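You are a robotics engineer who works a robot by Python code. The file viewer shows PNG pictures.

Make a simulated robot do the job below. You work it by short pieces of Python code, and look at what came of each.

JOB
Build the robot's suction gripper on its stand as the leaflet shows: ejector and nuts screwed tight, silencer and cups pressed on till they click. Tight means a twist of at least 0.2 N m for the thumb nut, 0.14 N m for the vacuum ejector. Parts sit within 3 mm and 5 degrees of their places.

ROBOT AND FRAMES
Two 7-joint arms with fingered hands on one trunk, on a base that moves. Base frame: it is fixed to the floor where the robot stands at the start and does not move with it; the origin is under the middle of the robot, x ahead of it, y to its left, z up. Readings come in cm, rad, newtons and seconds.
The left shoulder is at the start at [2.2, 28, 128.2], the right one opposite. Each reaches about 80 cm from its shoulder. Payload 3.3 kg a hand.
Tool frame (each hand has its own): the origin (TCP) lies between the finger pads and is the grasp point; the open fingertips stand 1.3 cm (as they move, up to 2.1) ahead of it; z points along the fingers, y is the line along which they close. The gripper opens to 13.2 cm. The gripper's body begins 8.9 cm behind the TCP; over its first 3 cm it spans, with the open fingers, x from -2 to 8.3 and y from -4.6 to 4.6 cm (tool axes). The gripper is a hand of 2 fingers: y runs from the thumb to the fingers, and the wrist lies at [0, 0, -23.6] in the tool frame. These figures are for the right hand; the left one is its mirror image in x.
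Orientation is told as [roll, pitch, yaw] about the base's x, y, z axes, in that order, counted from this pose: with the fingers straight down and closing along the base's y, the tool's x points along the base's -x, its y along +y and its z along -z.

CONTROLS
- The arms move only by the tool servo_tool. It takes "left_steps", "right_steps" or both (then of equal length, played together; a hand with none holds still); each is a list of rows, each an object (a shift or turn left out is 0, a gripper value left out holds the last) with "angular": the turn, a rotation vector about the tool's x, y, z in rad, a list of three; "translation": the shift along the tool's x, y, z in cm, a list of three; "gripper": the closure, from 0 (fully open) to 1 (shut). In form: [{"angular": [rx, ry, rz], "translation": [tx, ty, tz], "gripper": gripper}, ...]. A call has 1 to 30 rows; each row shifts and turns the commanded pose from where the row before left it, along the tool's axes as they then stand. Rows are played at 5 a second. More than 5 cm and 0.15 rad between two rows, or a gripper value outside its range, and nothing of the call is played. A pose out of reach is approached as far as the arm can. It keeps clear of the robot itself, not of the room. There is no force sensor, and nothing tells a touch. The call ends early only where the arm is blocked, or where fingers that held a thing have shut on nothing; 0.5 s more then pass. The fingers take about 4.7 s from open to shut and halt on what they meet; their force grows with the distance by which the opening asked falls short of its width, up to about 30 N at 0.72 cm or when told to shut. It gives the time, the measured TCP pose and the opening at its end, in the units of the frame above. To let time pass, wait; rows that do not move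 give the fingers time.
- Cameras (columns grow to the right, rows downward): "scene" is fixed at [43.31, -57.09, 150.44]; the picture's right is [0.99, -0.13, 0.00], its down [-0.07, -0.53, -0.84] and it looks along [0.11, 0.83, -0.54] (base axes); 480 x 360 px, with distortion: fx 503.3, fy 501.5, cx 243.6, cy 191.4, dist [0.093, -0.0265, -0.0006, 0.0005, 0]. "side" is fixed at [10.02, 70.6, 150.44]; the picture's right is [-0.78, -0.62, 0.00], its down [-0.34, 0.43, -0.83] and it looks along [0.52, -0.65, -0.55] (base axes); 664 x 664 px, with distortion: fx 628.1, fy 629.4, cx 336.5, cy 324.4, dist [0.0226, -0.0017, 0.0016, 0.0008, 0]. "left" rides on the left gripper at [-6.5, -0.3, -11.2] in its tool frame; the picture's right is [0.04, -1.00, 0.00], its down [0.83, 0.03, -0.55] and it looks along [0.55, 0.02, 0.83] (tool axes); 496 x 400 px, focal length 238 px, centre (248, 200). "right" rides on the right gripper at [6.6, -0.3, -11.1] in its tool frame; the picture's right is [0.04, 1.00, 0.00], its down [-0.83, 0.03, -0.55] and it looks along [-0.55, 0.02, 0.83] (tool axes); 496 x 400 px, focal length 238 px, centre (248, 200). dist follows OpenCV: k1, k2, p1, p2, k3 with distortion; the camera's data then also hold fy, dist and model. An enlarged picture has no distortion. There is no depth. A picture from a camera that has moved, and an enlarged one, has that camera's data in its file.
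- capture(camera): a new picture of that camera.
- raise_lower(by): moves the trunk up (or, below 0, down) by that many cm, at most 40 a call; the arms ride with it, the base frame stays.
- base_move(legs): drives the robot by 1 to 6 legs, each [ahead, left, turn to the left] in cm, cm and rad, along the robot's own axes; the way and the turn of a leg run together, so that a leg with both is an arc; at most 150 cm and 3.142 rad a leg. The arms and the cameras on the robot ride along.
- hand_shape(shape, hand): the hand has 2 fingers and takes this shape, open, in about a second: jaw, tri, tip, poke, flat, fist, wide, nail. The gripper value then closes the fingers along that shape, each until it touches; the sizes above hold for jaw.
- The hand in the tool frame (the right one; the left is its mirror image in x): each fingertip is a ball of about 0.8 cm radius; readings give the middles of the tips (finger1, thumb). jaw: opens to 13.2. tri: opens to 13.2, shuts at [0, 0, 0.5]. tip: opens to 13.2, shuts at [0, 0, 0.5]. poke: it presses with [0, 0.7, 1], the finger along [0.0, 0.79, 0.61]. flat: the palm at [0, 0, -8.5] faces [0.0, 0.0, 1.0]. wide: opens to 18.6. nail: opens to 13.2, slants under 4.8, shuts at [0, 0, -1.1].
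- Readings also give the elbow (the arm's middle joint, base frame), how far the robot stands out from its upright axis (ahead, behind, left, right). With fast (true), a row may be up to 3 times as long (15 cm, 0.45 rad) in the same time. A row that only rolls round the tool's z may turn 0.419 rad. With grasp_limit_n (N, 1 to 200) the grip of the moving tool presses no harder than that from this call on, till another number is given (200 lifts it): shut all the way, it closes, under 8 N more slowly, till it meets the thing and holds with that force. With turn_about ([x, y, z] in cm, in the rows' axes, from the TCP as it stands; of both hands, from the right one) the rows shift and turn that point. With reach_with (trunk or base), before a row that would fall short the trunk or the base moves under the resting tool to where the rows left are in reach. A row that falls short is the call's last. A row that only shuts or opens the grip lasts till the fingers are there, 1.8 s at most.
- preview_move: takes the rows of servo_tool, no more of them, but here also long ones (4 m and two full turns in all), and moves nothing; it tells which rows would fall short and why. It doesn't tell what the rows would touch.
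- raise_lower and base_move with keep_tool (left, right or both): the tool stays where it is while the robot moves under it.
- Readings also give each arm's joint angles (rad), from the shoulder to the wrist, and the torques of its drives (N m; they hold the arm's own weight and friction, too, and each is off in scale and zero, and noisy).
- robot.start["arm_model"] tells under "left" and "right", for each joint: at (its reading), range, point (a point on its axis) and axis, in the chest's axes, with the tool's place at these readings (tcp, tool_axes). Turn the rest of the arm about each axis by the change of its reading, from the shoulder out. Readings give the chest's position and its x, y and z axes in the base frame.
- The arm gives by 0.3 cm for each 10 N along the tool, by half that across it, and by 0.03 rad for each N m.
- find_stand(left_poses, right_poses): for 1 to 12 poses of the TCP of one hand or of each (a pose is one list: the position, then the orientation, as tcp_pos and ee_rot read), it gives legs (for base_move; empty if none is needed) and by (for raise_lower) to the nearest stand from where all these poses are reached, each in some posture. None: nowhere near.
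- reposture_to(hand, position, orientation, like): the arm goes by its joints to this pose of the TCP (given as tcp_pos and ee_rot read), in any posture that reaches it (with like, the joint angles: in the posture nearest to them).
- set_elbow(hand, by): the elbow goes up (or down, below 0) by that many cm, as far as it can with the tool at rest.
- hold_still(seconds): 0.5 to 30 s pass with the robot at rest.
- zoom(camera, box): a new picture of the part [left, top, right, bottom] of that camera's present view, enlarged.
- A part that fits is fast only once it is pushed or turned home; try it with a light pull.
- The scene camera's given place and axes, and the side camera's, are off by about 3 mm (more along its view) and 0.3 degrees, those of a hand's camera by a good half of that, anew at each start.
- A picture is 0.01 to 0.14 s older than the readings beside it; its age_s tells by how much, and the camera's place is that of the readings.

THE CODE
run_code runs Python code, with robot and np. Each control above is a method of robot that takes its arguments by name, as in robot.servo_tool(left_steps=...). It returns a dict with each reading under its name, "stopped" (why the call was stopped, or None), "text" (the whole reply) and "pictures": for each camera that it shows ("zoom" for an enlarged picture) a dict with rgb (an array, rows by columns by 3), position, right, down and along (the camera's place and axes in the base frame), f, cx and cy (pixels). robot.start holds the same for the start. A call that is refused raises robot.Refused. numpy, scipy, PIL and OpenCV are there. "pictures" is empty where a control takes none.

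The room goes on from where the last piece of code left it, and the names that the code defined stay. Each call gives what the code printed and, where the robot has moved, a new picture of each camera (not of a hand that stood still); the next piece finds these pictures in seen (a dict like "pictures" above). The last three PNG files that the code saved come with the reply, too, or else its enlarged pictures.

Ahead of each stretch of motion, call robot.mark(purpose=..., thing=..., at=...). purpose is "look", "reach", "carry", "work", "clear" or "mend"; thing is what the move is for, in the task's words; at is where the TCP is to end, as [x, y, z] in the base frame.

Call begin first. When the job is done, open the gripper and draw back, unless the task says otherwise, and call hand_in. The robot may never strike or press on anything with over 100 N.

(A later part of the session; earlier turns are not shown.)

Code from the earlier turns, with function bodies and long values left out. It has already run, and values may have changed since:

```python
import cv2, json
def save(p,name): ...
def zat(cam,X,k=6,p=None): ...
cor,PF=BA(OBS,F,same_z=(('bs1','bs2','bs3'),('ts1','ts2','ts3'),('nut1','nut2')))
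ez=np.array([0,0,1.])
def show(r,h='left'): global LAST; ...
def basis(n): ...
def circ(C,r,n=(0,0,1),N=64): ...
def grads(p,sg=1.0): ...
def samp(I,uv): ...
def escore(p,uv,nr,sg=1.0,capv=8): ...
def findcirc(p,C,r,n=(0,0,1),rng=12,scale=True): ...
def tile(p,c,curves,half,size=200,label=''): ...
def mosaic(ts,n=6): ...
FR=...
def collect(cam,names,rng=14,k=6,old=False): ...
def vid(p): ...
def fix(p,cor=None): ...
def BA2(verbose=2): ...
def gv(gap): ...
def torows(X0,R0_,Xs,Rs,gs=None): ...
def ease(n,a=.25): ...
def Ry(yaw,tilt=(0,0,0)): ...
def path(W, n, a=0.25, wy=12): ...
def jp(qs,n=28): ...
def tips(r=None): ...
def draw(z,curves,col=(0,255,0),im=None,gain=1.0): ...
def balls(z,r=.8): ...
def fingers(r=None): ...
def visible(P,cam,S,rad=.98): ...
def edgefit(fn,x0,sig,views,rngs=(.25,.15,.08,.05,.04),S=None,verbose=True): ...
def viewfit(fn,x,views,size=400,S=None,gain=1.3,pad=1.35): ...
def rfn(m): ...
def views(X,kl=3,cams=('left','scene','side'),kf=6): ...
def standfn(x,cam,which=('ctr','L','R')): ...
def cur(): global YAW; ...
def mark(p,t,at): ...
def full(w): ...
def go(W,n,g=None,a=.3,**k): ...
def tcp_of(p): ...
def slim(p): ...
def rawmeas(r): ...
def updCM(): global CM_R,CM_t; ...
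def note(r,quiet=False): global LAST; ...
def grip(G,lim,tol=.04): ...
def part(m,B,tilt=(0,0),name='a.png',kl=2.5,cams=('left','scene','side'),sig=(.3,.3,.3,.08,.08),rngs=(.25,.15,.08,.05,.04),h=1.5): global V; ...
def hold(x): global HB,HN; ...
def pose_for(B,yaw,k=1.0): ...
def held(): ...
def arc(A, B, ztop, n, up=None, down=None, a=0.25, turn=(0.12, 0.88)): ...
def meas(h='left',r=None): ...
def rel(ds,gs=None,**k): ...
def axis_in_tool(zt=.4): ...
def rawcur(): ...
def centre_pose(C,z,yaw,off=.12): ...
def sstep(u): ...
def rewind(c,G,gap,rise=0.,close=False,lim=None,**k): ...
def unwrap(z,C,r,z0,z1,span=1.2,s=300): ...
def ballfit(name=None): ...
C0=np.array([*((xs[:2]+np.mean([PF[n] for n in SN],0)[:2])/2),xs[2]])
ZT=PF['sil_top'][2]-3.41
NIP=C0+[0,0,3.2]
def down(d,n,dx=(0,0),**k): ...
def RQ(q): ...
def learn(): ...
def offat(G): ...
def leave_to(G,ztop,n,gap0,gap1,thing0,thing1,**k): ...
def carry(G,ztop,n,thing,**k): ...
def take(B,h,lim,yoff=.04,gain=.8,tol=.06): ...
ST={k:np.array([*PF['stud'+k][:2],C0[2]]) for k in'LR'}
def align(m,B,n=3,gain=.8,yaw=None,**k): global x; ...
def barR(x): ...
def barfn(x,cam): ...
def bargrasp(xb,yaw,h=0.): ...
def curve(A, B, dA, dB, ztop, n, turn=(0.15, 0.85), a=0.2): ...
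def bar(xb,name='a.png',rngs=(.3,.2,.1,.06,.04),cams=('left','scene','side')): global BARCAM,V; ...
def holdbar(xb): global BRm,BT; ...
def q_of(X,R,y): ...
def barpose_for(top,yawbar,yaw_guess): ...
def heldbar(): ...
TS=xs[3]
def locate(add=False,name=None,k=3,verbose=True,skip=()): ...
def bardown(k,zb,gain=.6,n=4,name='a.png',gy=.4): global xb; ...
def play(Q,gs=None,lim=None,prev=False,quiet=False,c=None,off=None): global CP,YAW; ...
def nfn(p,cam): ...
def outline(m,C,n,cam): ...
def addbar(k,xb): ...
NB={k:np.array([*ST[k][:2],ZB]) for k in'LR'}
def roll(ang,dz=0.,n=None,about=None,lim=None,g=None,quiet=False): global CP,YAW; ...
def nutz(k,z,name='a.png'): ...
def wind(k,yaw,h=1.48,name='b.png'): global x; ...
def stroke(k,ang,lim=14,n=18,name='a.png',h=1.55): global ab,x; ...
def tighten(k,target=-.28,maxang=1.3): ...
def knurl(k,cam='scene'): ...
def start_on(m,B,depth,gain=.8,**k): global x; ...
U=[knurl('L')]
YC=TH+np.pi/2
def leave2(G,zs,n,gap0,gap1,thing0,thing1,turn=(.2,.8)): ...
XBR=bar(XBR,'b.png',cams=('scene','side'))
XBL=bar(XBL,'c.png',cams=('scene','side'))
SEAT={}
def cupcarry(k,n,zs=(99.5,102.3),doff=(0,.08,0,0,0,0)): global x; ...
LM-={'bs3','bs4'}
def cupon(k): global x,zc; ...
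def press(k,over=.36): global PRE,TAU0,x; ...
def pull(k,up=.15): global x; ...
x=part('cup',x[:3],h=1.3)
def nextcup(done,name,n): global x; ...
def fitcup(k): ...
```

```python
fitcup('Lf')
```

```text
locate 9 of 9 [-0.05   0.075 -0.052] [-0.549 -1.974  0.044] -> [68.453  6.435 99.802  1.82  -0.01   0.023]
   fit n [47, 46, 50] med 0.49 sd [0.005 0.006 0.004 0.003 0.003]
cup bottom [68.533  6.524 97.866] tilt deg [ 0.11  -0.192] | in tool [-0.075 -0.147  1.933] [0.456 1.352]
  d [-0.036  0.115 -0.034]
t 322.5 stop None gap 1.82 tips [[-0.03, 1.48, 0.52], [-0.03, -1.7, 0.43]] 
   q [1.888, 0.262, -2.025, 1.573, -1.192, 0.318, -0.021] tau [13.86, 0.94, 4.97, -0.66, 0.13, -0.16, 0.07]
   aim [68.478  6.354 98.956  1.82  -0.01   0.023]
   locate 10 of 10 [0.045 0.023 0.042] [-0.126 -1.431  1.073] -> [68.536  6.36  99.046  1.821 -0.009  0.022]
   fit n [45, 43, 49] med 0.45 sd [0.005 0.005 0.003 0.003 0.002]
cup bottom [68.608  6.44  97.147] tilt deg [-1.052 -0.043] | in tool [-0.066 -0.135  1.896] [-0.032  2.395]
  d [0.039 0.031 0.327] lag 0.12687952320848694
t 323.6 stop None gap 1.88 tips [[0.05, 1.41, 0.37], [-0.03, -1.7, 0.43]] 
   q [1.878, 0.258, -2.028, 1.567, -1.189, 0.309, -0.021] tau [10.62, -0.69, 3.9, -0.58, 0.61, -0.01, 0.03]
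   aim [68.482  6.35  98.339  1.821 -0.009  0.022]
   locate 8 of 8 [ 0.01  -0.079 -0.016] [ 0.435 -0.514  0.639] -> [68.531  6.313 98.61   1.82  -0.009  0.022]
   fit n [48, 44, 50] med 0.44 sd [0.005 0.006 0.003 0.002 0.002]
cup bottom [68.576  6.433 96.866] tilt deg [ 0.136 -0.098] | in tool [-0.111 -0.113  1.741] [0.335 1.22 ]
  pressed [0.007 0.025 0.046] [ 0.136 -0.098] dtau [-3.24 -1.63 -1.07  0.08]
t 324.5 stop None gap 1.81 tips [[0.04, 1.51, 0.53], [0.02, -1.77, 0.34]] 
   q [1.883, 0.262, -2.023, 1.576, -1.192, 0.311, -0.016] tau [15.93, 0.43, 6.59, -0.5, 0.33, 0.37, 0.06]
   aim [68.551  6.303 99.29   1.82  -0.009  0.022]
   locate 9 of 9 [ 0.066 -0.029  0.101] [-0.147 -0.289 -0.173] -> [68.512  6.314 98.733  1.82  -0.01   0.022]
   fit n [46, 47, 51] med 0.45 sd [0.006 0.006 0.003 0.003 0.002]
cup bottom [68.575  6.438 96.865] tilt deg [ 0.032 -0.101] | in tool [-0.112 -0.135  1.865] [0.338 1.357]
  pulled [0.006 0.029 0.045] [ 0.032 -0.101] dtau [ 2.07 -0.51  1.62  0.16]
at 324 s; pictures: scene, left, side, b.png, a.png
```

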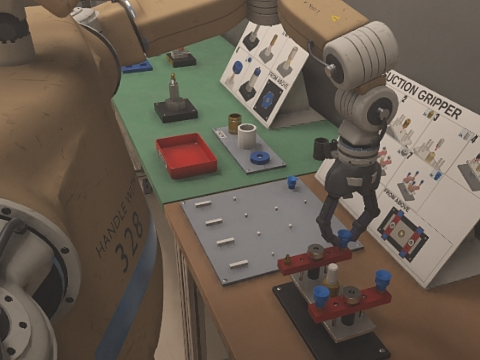

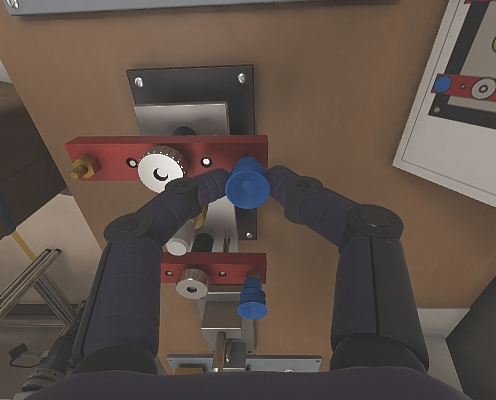

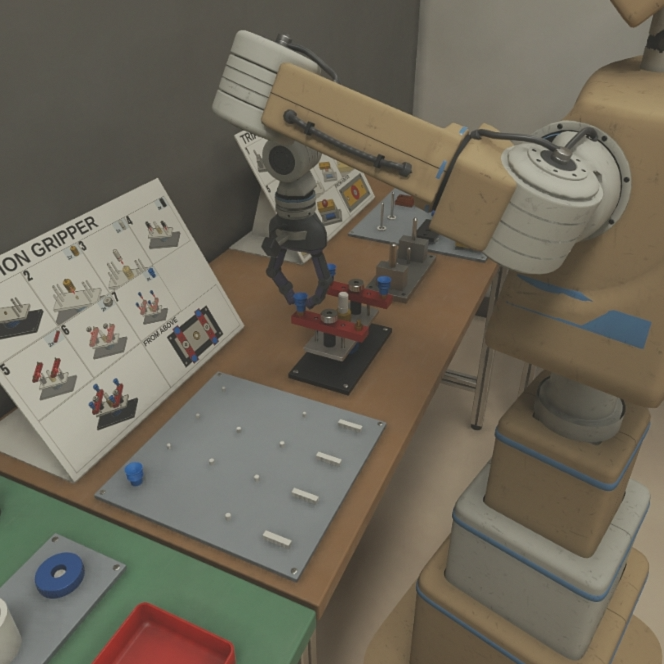

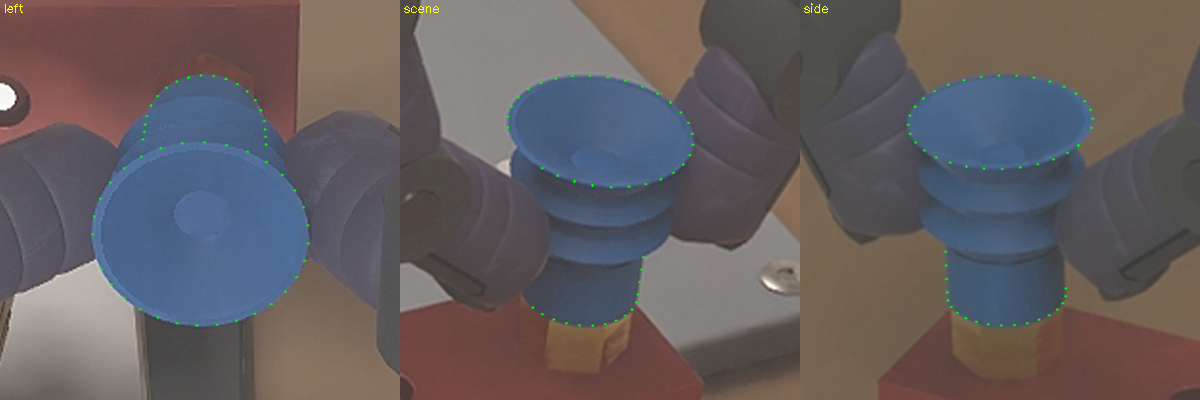

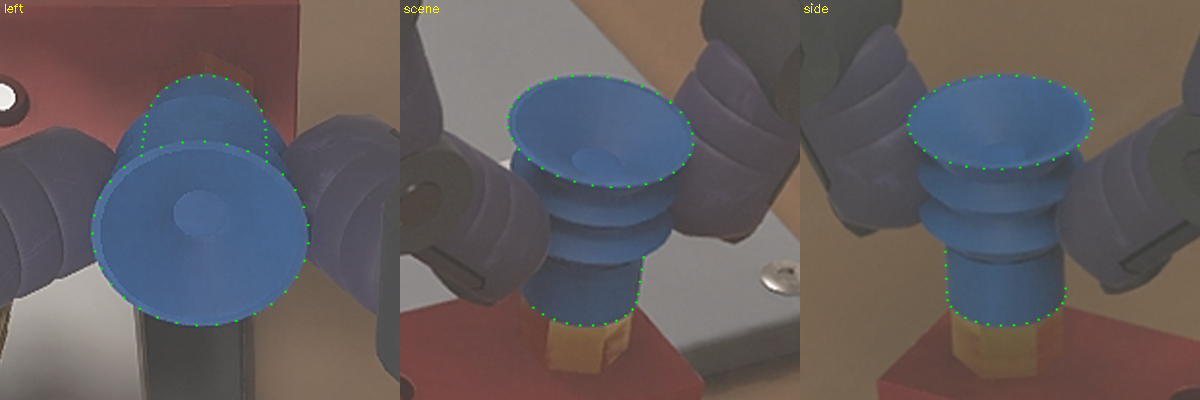

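```python
nextcup('Lf','cup4',21)
xb_=part('barb',PF['barbLn']-1.7*ez,cams=('scene','side'),sig=(.1,.1,.1,.002,.002),name=None,h=1,rngs=(.1,.06,.04));print(xb_[:2]-SEAT['Ln'][:2])
if np.linalg.norm(xb_[:2]-SEAT['Ln'][:2])<.12 and abs(xb_[2]-96.03)<.03: SEAT['Ln'][:2]=xb_[:2]-[.01,-.005]
cupcarry('Ln',21,zs=(98,102.3),doff=(-.03,.03,0,0,0,0))
```

```text
locate 12 of 12 [0.038 0.024 0.039] [-1.546 -1.666  1.064] -> [68.461  6.218 98.941  1.82  -0.011  0.022]
   off [ 0.117  0.194  0.46  -0.007  0.004  0.002]
t 330.6 stop None gap 3.5 tips [[0.03, 2.48, 0.38], [0.0, -2.52, 0.39]] 
   q [1.632, 0.929, -2.14, 1.159, -1.089, 0.232, -1.052] tau [12.68, 0.18, 4.45, -0.71, -0.01, -0.16, 0.06]
   aim [67.812 41.    88.887  1.816  0.     0.   ]
   locate 1 of 1 [ 0.069 -0.156 -0.004] [1.206 0.537 0.013] -> [67.68  41.068 88.727  1.812  0.001  0.001]
   off [ 0.249  0.127  0.621 -0.002  0.003  0.001]
   fit n [54, 54] med 0.47 sd [0.005 0.006 0.004 0.002 0.003]
cup bottom [68.578  6.432 96.865] tilt deg [ 0.11  -0.039] | in tool [33.839  7.389 -8.183] [-0.014 -0.083]
  placed [0.009 0.024 0.045]
   fit n [46, 54, 49] med 0.47 sd [0.006 0.006 0.004 0.003 0.003]
cup bottom [67.773 41.    86.857] tilt deg [ 0.225 -0.102] | in tool [ 0.091 -0.074  1.869] [ 0.075 -0.18 ]
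   take: off in tool [ 0.088 -0.104 -0.101]
t 332.3 stop None gap 1.74 tips [[0.04, 1.53, 0.55], [0.0, -1.73, 0.39]] 
   q [1.632, 0.923, -2.14, 1.15, -1.091, 0.236, -1.054] tau [12.36, -0.41, 4.21, -0.82, 0.06, -0.07, 0.01]
   aim [67.777 41.019 88.807  1.812  0.001  0.001]
   locate 0 of 0 [0. 0. 0.] [0. 0. 0.] -> [67.86  41.003 88.758  1.812 -0.002 -0.   ]
   fit n [32, 48, 43] med 0.45 sd [0.008 0.007 0.004 0.003 0.003]
cup bottom [67.803 41.051 86.975] tilt deg [0.974 0.064] | in tool [-0.062  0.043  1.783] [ 0.261 -0.956]
   fit n [32, 32] med 0.41 sd [0.005 0.006 0.005 0.002 0.002]
barb bottom [58.638  4.146 96.034] tilt deg [ 0.003 -0.002] | in tool [33.599 17.758 -7.221] [0.093 0.002]
[ 0.013 -0.015]
t 337.7 stop None gap 1.75 tips [[0.04, 1.53, 0.55], [0.0, -1.73, 0.39]] 
   q [1.937, 0.297, -1.901, 2.075, -1.215, 0.185, 0.435] tau [11.75, 0.96, 5.2, -0.24, 0.02, -0.13, 0.06]
   aim [ 58.669   4.102 100.054   1.816  -0.     -0.009]
   locate 9 of 9 [-0.045  0.063 -0.023] [-0.411 -0.446  0.158] -> [ 58.895   4.116 100.395   1.818  -0.001  -0.008]
   off [-0.09   0.159  0.328 -0.005  0.006  0.001]
   doff [-0.256  0.017 -0.342 -0.002  0.    -0.001]
   fit n [47, 48, 51] med 0.43 sd [0.006 0.006 0.003 0.002 0.003]
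cup bottom [58.942  4.236 98.546] tilt deg [-0.517 -0.225] | in tool [-0.11  -0.062  1.85 ] [0.226 0.147]
  d [0.315 0.085 1.726]
at 338 s; pictures: scene, left, side, c.png, b.png, a.png
```

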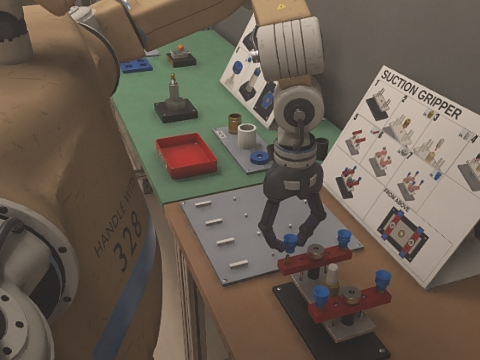

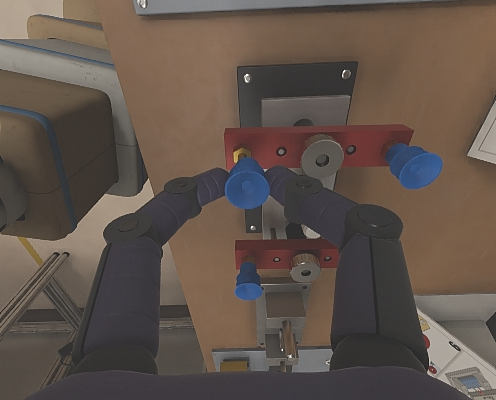

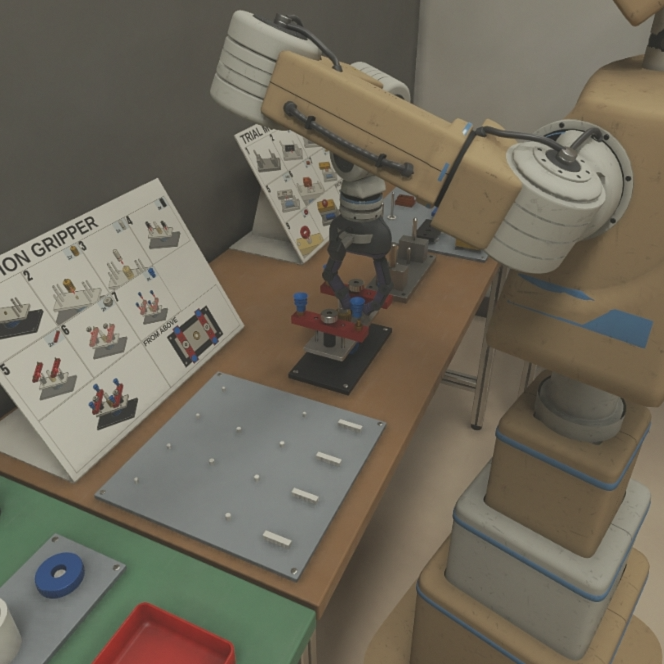

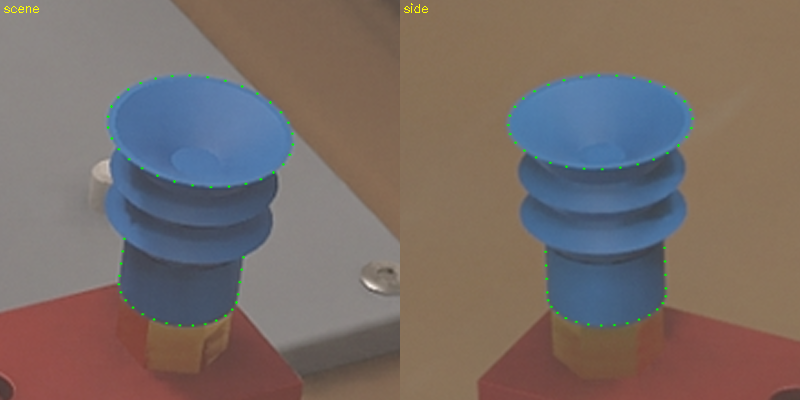

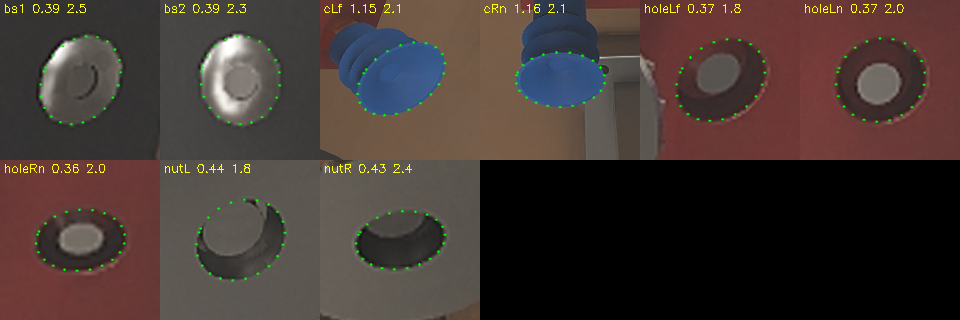

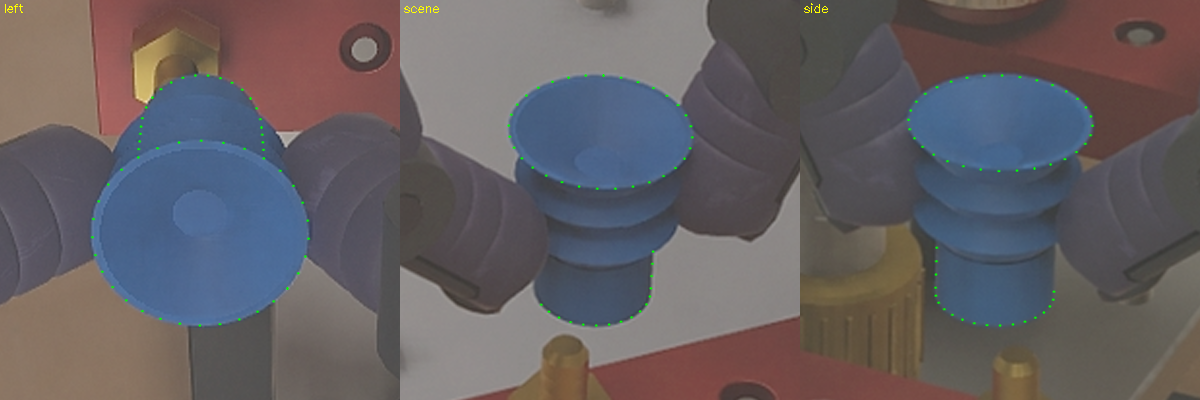

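```python
fitcup('Ln')
```

```text
locate 9 of 9 [ 0.082  0.092 -0.039] [-0.658 -0.996 -0.341] -> [58.531  4.035 99.758  1.82   0.002  0.001]
   fit n [45, 48, 50] med 0.45 sd [0.005 0.006 0.004 0.003 0.003]
cup bottom [58.562  4.154 97.9  ] tilt deg [-0.014 -0.264] | in tool [-0.103 -0.059  1.858] [0.134 0.093]
  d [-0.066  0.002 -0.   ]
t 339.7 stop None gap 1.75 tips [[0.04, 1.53, 0.55], [0.0, -1.73, 0.39]] 
   q [1.897, 0.286, -1.918, 2.068, -1.204, 0.147, 0.435] tau [11.48, 0.28, 4.69, 0.13, -0.06, 0.06, 0.06]
   aim [58.577  4.034 98.878  1.82   0.002  0.001]
   locate 9 of 9 [ 0.041  0.02  -0.063] [-0.605 -1.7   -0.839] -> [58.532  4.079 98.898  1.819  0.002  0.001]
   fit n [46, 47, 51] med 0.46 sd [0.006 0.006 0.004 0.003 0.003]
cup bottom [58.596  4.152 97.043] tilt deg [-0.731  1.303] | in tool [-0.051 -0.08   1.855] [-1.561  0.401]
  d [-0.032  0.     0.223] lag 0.022812894665619865
t 340.8 stop None gap 1.82 tips [[0.02, 1.58, 0.38], [0.0, -1.73, 0.39]] 
   q [1.888, 0.284, -1.923, 2.065, -1.203, 0.136, 0.431] tau [8.71, -0.2, 2.8, 0.4, 0.1, 0.29, 0.02]
   aim [58.542  4.067 98.295  1.819  0.002  0.001]
   locate 9 of 9 [-0.055  0.036  0.183] [-1.189 -1.147  0.791] -> [58.572  4.034 98.54   1.819  0.001 -0.001]
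   fit n [47, 48, 51] med 0.5 sd [0.006 0.007 0.003 0.003 0.003]
cup bottom [58.622  4.158 96.862] tilt deg [ 0.043 -0.018] | in tool [-0.106 -0.075  1.678] [-0.018 -0.129]
  pressed [-0.006  0.006  0.042] [ 0.043 -0.018] dtau [-2.77 -0.48 -1.89  0.27]
t 341.5 stop None gap 1.81 tips [[-0.02, 1.52, 0.52], [0.0, -1.73, 0.39]] 
   q [1.892, 0.288, -1.92, 2.065, -1.204, 0.145, 0.428] tau [13.21, 1.66, 5.0, -0.14, -0.92, 0.01, 0.06]
   aim [58.592  4.024 99.22   1.819  0.001 -0.001]
   locate 9 of 9 [-0.113 -0.023  0.042] [-0.669 -0.772  0.236] -> [58.589  4.048 98.634  1.818  0.001  0.002]
   fit n [44, 47, 50] med 0.44 sd [0.006 0.006 0.003 0.003 0.003]
cup bottom [58.624  4.161 96.863] tilt deg [ 0.059 -0.075] | in tool [-0.099 -0.065  1.771] [0.019 0.079]
  pulled [-0.003  0.01   0.043] [ 0.059 -0.075] dtau [ 1.73  1.38  0.31 -0.27]
at 342 s; pictures: scene, left, side, b.png, a.png
```

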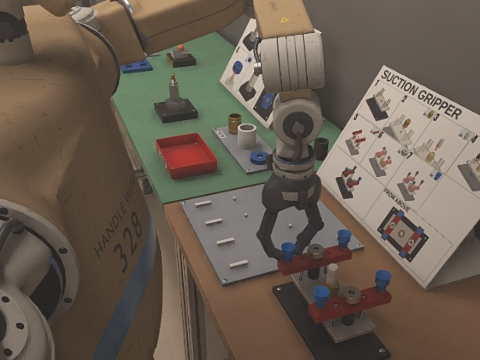

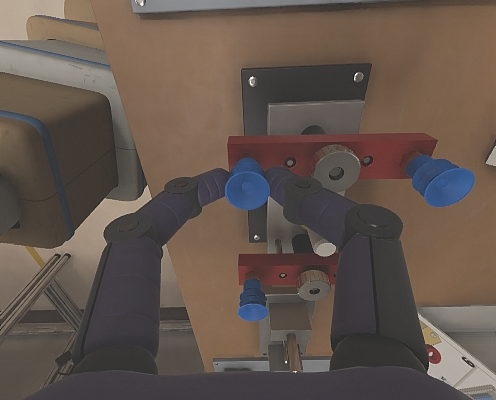

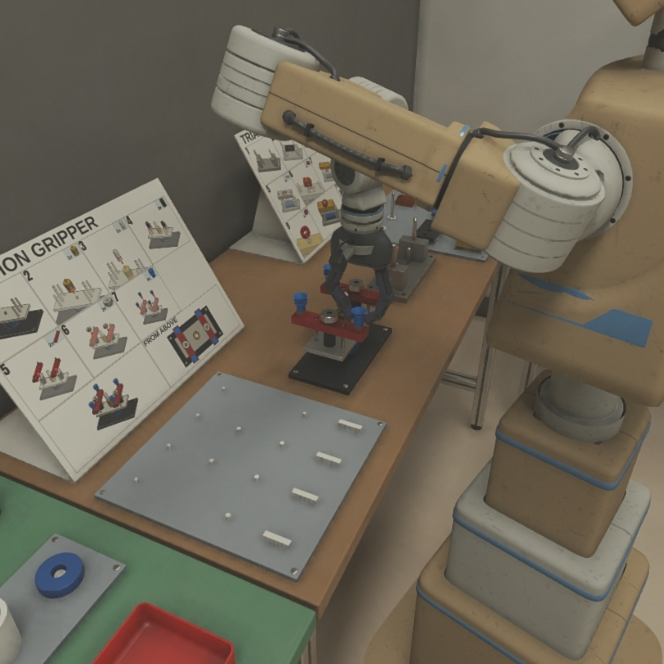

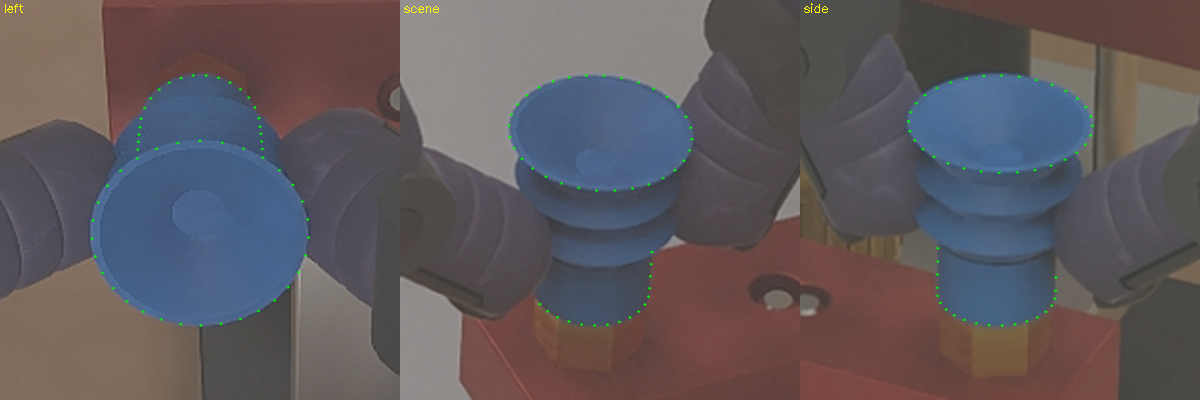

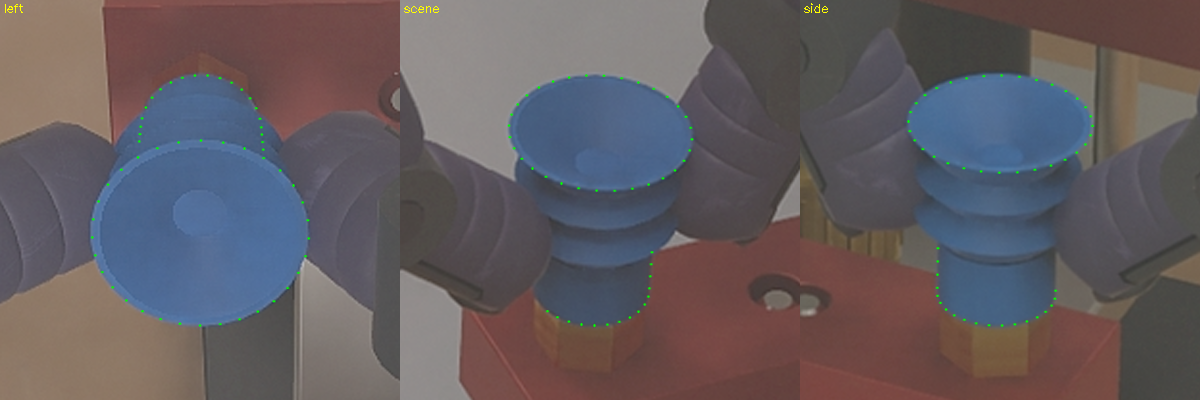

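```python
c=cur();G=np.array([58,19,113,YC,0,0]);mark('clear','suction cup',G);play([c],[gv(3.4)],quiet=True);locate(False)
c=cur();Q=path([c,c+[0,0,4.5,0,0,0],G],20,.25)[2]
k0=int(np.argmax(Q[:,2]>101.5));print(k0)
play(Q,[gv(3.4) if i<k0 else 0. for i in range(20)]);locate()
FX=('scene','side')
for k in SEAT: xx=part('cup',SEAT[k]+[0,0,.04],h=1.3,name=None,cams=FX);print('==',k,xx[:3]-SEAT[k],np.degrees(xx[3:]))
for k in'LR':
    xx=part('nut',NB[k]-[0,0,.04],h=1,name=None,cams=FX);print('== nut',k,xx[:3]-NB[k],np.degrees(xx[3:]))
    xx=bar(XBL if k=='L' else XBR,None,cams=FX,rngs=(.1,.06,.04));print('== bar',k,xx[:3]-ST[k],np.degrees(xx[3]-TS))
xx=part('sil',NIP,name=None,cams=FX);print('== sil',xx[:3]-NIP,np.degrees(xx[3:]))
save(zat('side',C0+3*ez,4.2),'a.png');save(cv2.resize(zat('scene',C0+4*ez,2.6)['rgb'],None,fx=2,fy=2),'b.png');save(cv2.resize(zat('left',C0+4*ez,2.4)['rgb'],None,fx=2,fy=2),'c.png')
```

```text
locate 8 of 8 [-0.028 -0.011  0.056] [-0.317 -0.255  0.454] -> [58.636  4.162 98.811  1.818  0.002  0.003]
4
t 347.9 stop None gap 13.17 tips [[0.04, 7.45, 0.52], [0.02, -7.51, 0.53]] 
   q [2.505, 0.75, -2.126, 2.201, -1.292, 0.59, 0.024] tau [8.69, -3.6, 4.58, -2.21, 0.13, -0.09, 0.05]
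   aim [ 58.     19.    113.      1.816   0.     -0.   ]
   locate 13 of 13 [ 0.079 -0.026  0.037] [-0.308 -0.455  1.579] -> [ 57.849  19.082 112.989   1.818  -0.001   0.001]
   fit n [52, 54] med 0.43 sd [0.005 0.006 0.004 0.003 0.003]
cup bottom [71.173 -4.095 96.862] tilt deg [0.071 0.001] | in tool [25.716 -7.275 16.141] [0.071 0.016]
== Rf [-0.003 -0.001  0.042] [0.071 0.001]
   fit n [52, 54] med 0.45 sd [0.005 0.008 0.004 0.002 0.003]
cup bottom [61.221 -6.328 96.869] tilt deg [0.082 0.113] | in tool [25.447  2.921 16.149] [-0.035 -0.021]
== Rn [-0.002 -0.002  0.049] [0.082 0.113]
   fit n [54, 54] med 0.44 sd [0.005 0.006 0.003 0.002 0.003]
cup bottom [68.576  6.429 96.866] tilt deg [ 0.089 -0.067] | in tool [14.877 -7.331 16.126] [0.141 0.016]
== Lf [0.007 0.021 0.046] [ 0.089 -0.067]
   fit n [54, 54] med 0.43 sd [0.005 0.008 0.004 0.002 0.003]
cup bottom [58.631  4.15  96.866] tilt deg [-0.008  0.004] | in tool [14.654  2.869 16.142] [0.048 0.092]
== Ln [ 0.004 -0.001  0.046] [-0.008  0.004]
   fit n [66, 64] med 0.45 sd [0.007 0.006 0.003 0.005 0.005]
nut bottom [63.587  5.262 96.022] tilt deg [0.145 0.495] | in tool [14.788 -2.209 16.978] [-0.39  -0.176]
== nut L [-0.016 -0.012 -0.012] [0.145 0.495]
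   fit n [174, 159] med 0.5 sd [0.003 0.003 0.002 0.001 0.002 0.001]
bar [63.593  5.291 96.017] [12.825 -0.004  0.021] | in tool [14.761 -2.222 16.983] long axis [ 1.333 -0.064] normal [0.056 0.065]
== bar L [-0.011  0.017  4.373] -1.2024566628098428
   fit n [62, 16] med 0.44 sd [0.011 0.013 0.008 0.009 0.007]
nut bottom [66.211 -5.21  96.019] tilt deg [0.001 0.234] | in tool [25.583 -2.192 16.991] [-0.173  0.027]
== nut R [-0.007 -0.004 -0.015] [0.001 0.234]
   fit n [166, 127] med 0.54 sd [0.003 0.003 0.003 0.001 0.003 0.001]
bar [66.197 -5.208 96.017] [12.616  0.017  0.039] | in tool [25.578 -2.179 16.994] long axis [ 1.542 -0.05 ] normal [0.08  0.052]
== bar R [-0.021 -0.002  4.373] -1.412050113362362
   fit n [85, 78] med 0.44 sd [0.004 0.007 0.004 0.002 0.003]
sil bottom [64.902  0.046 94.864] tilt deg [-0.017 -0.207] | in tool [20.165 -2.21  18.141] [0.251 0.153]
== sil [-0.007  0.007  0.02 ] [-0.017 -0.207]
at 348 s; pictures: scene, left, side, a.png, b.png, c.png
```

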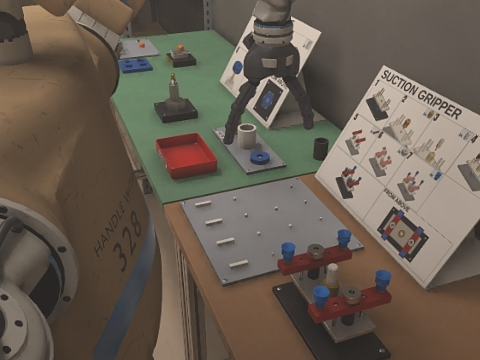

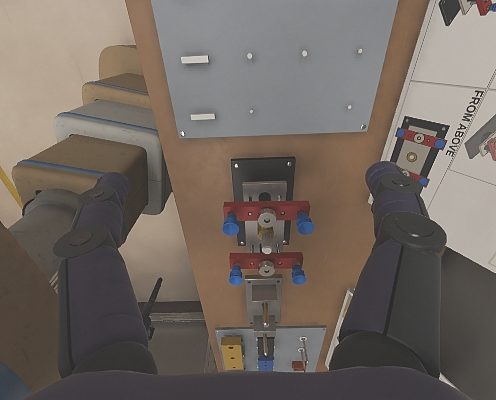

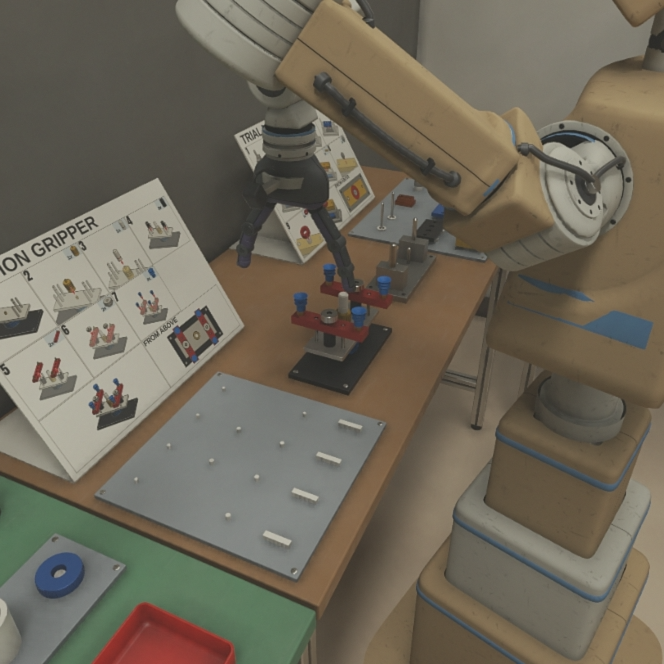

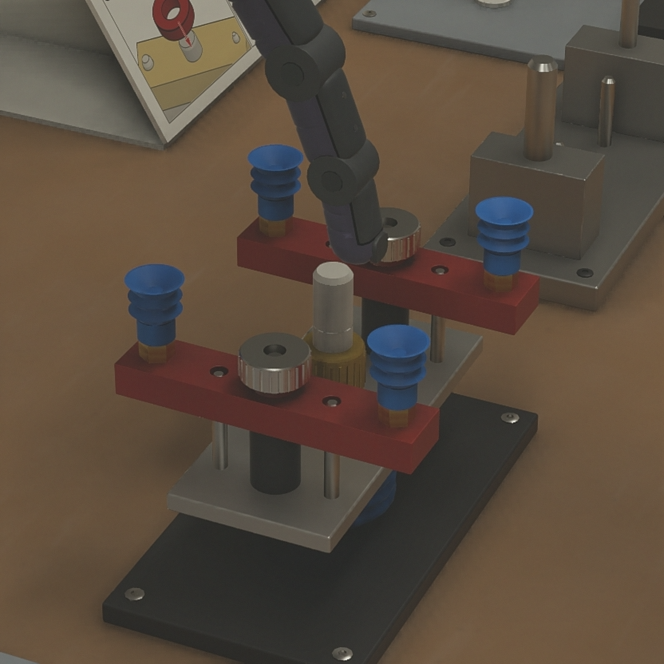

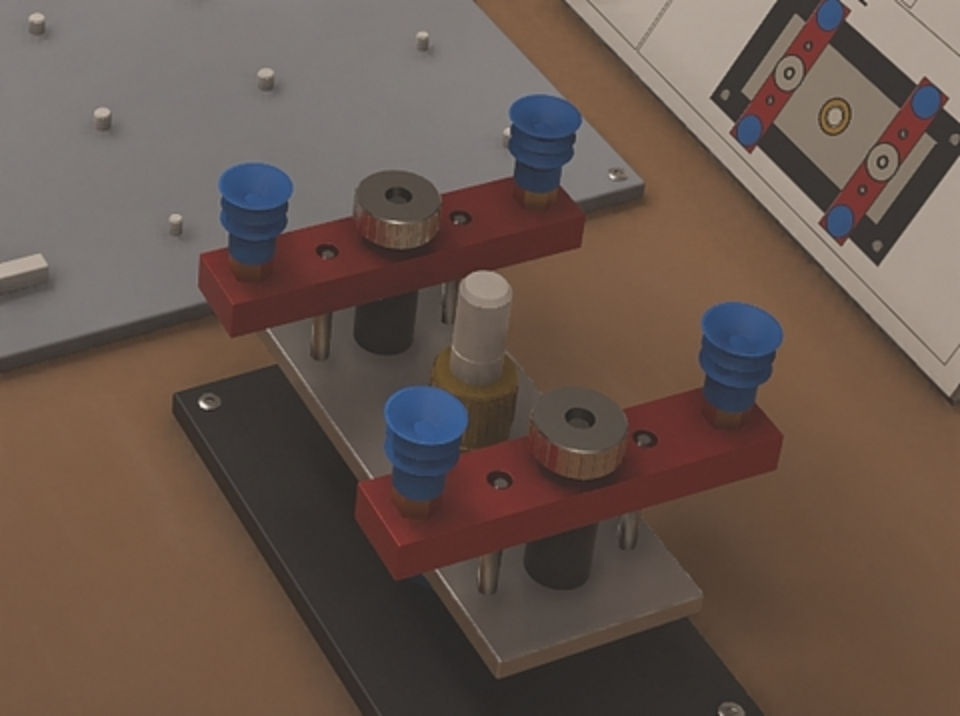

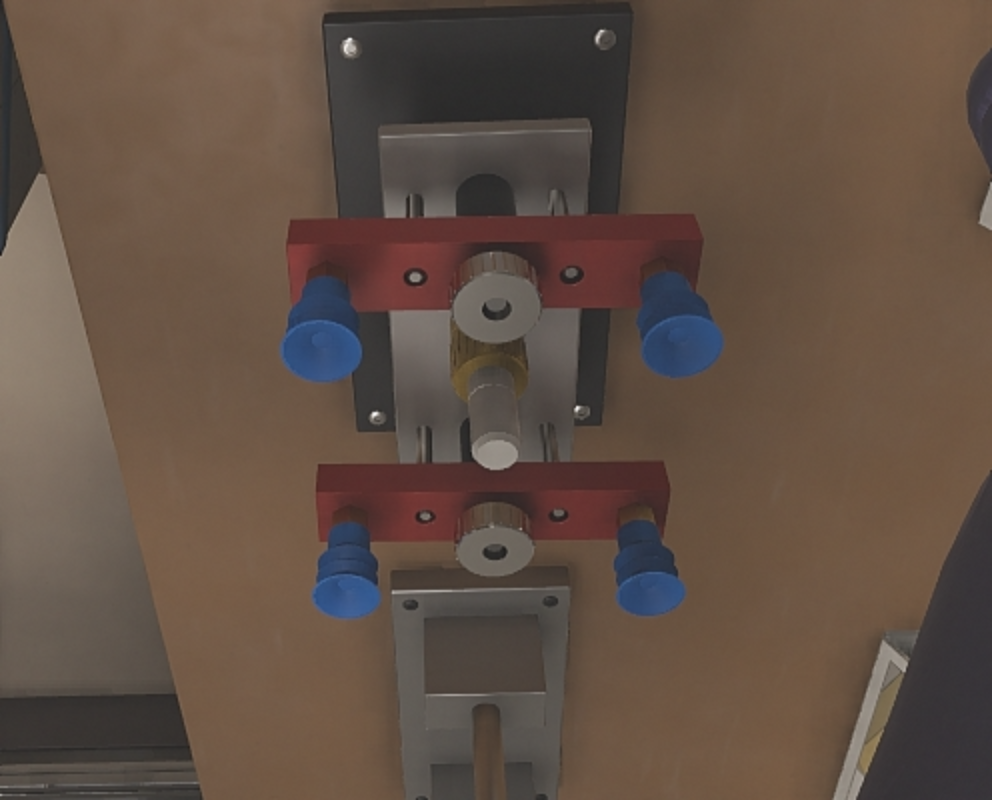

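```python
save(np.clip(np.vstack([U[-1],knurl('L'),knurl('R')])*1.8,0,255).astype(np.uint8),'a.png')
```

```text
at 348 s; pictures: a.png
```

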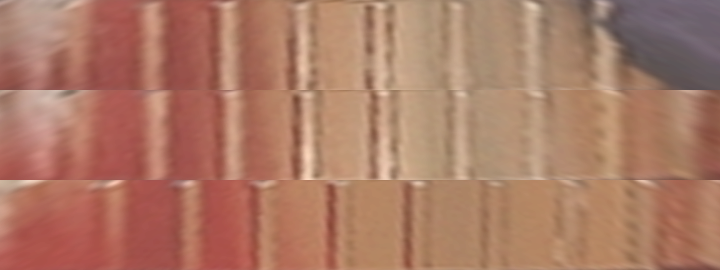

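Request:
hand_in()

```text
Handed in.
```

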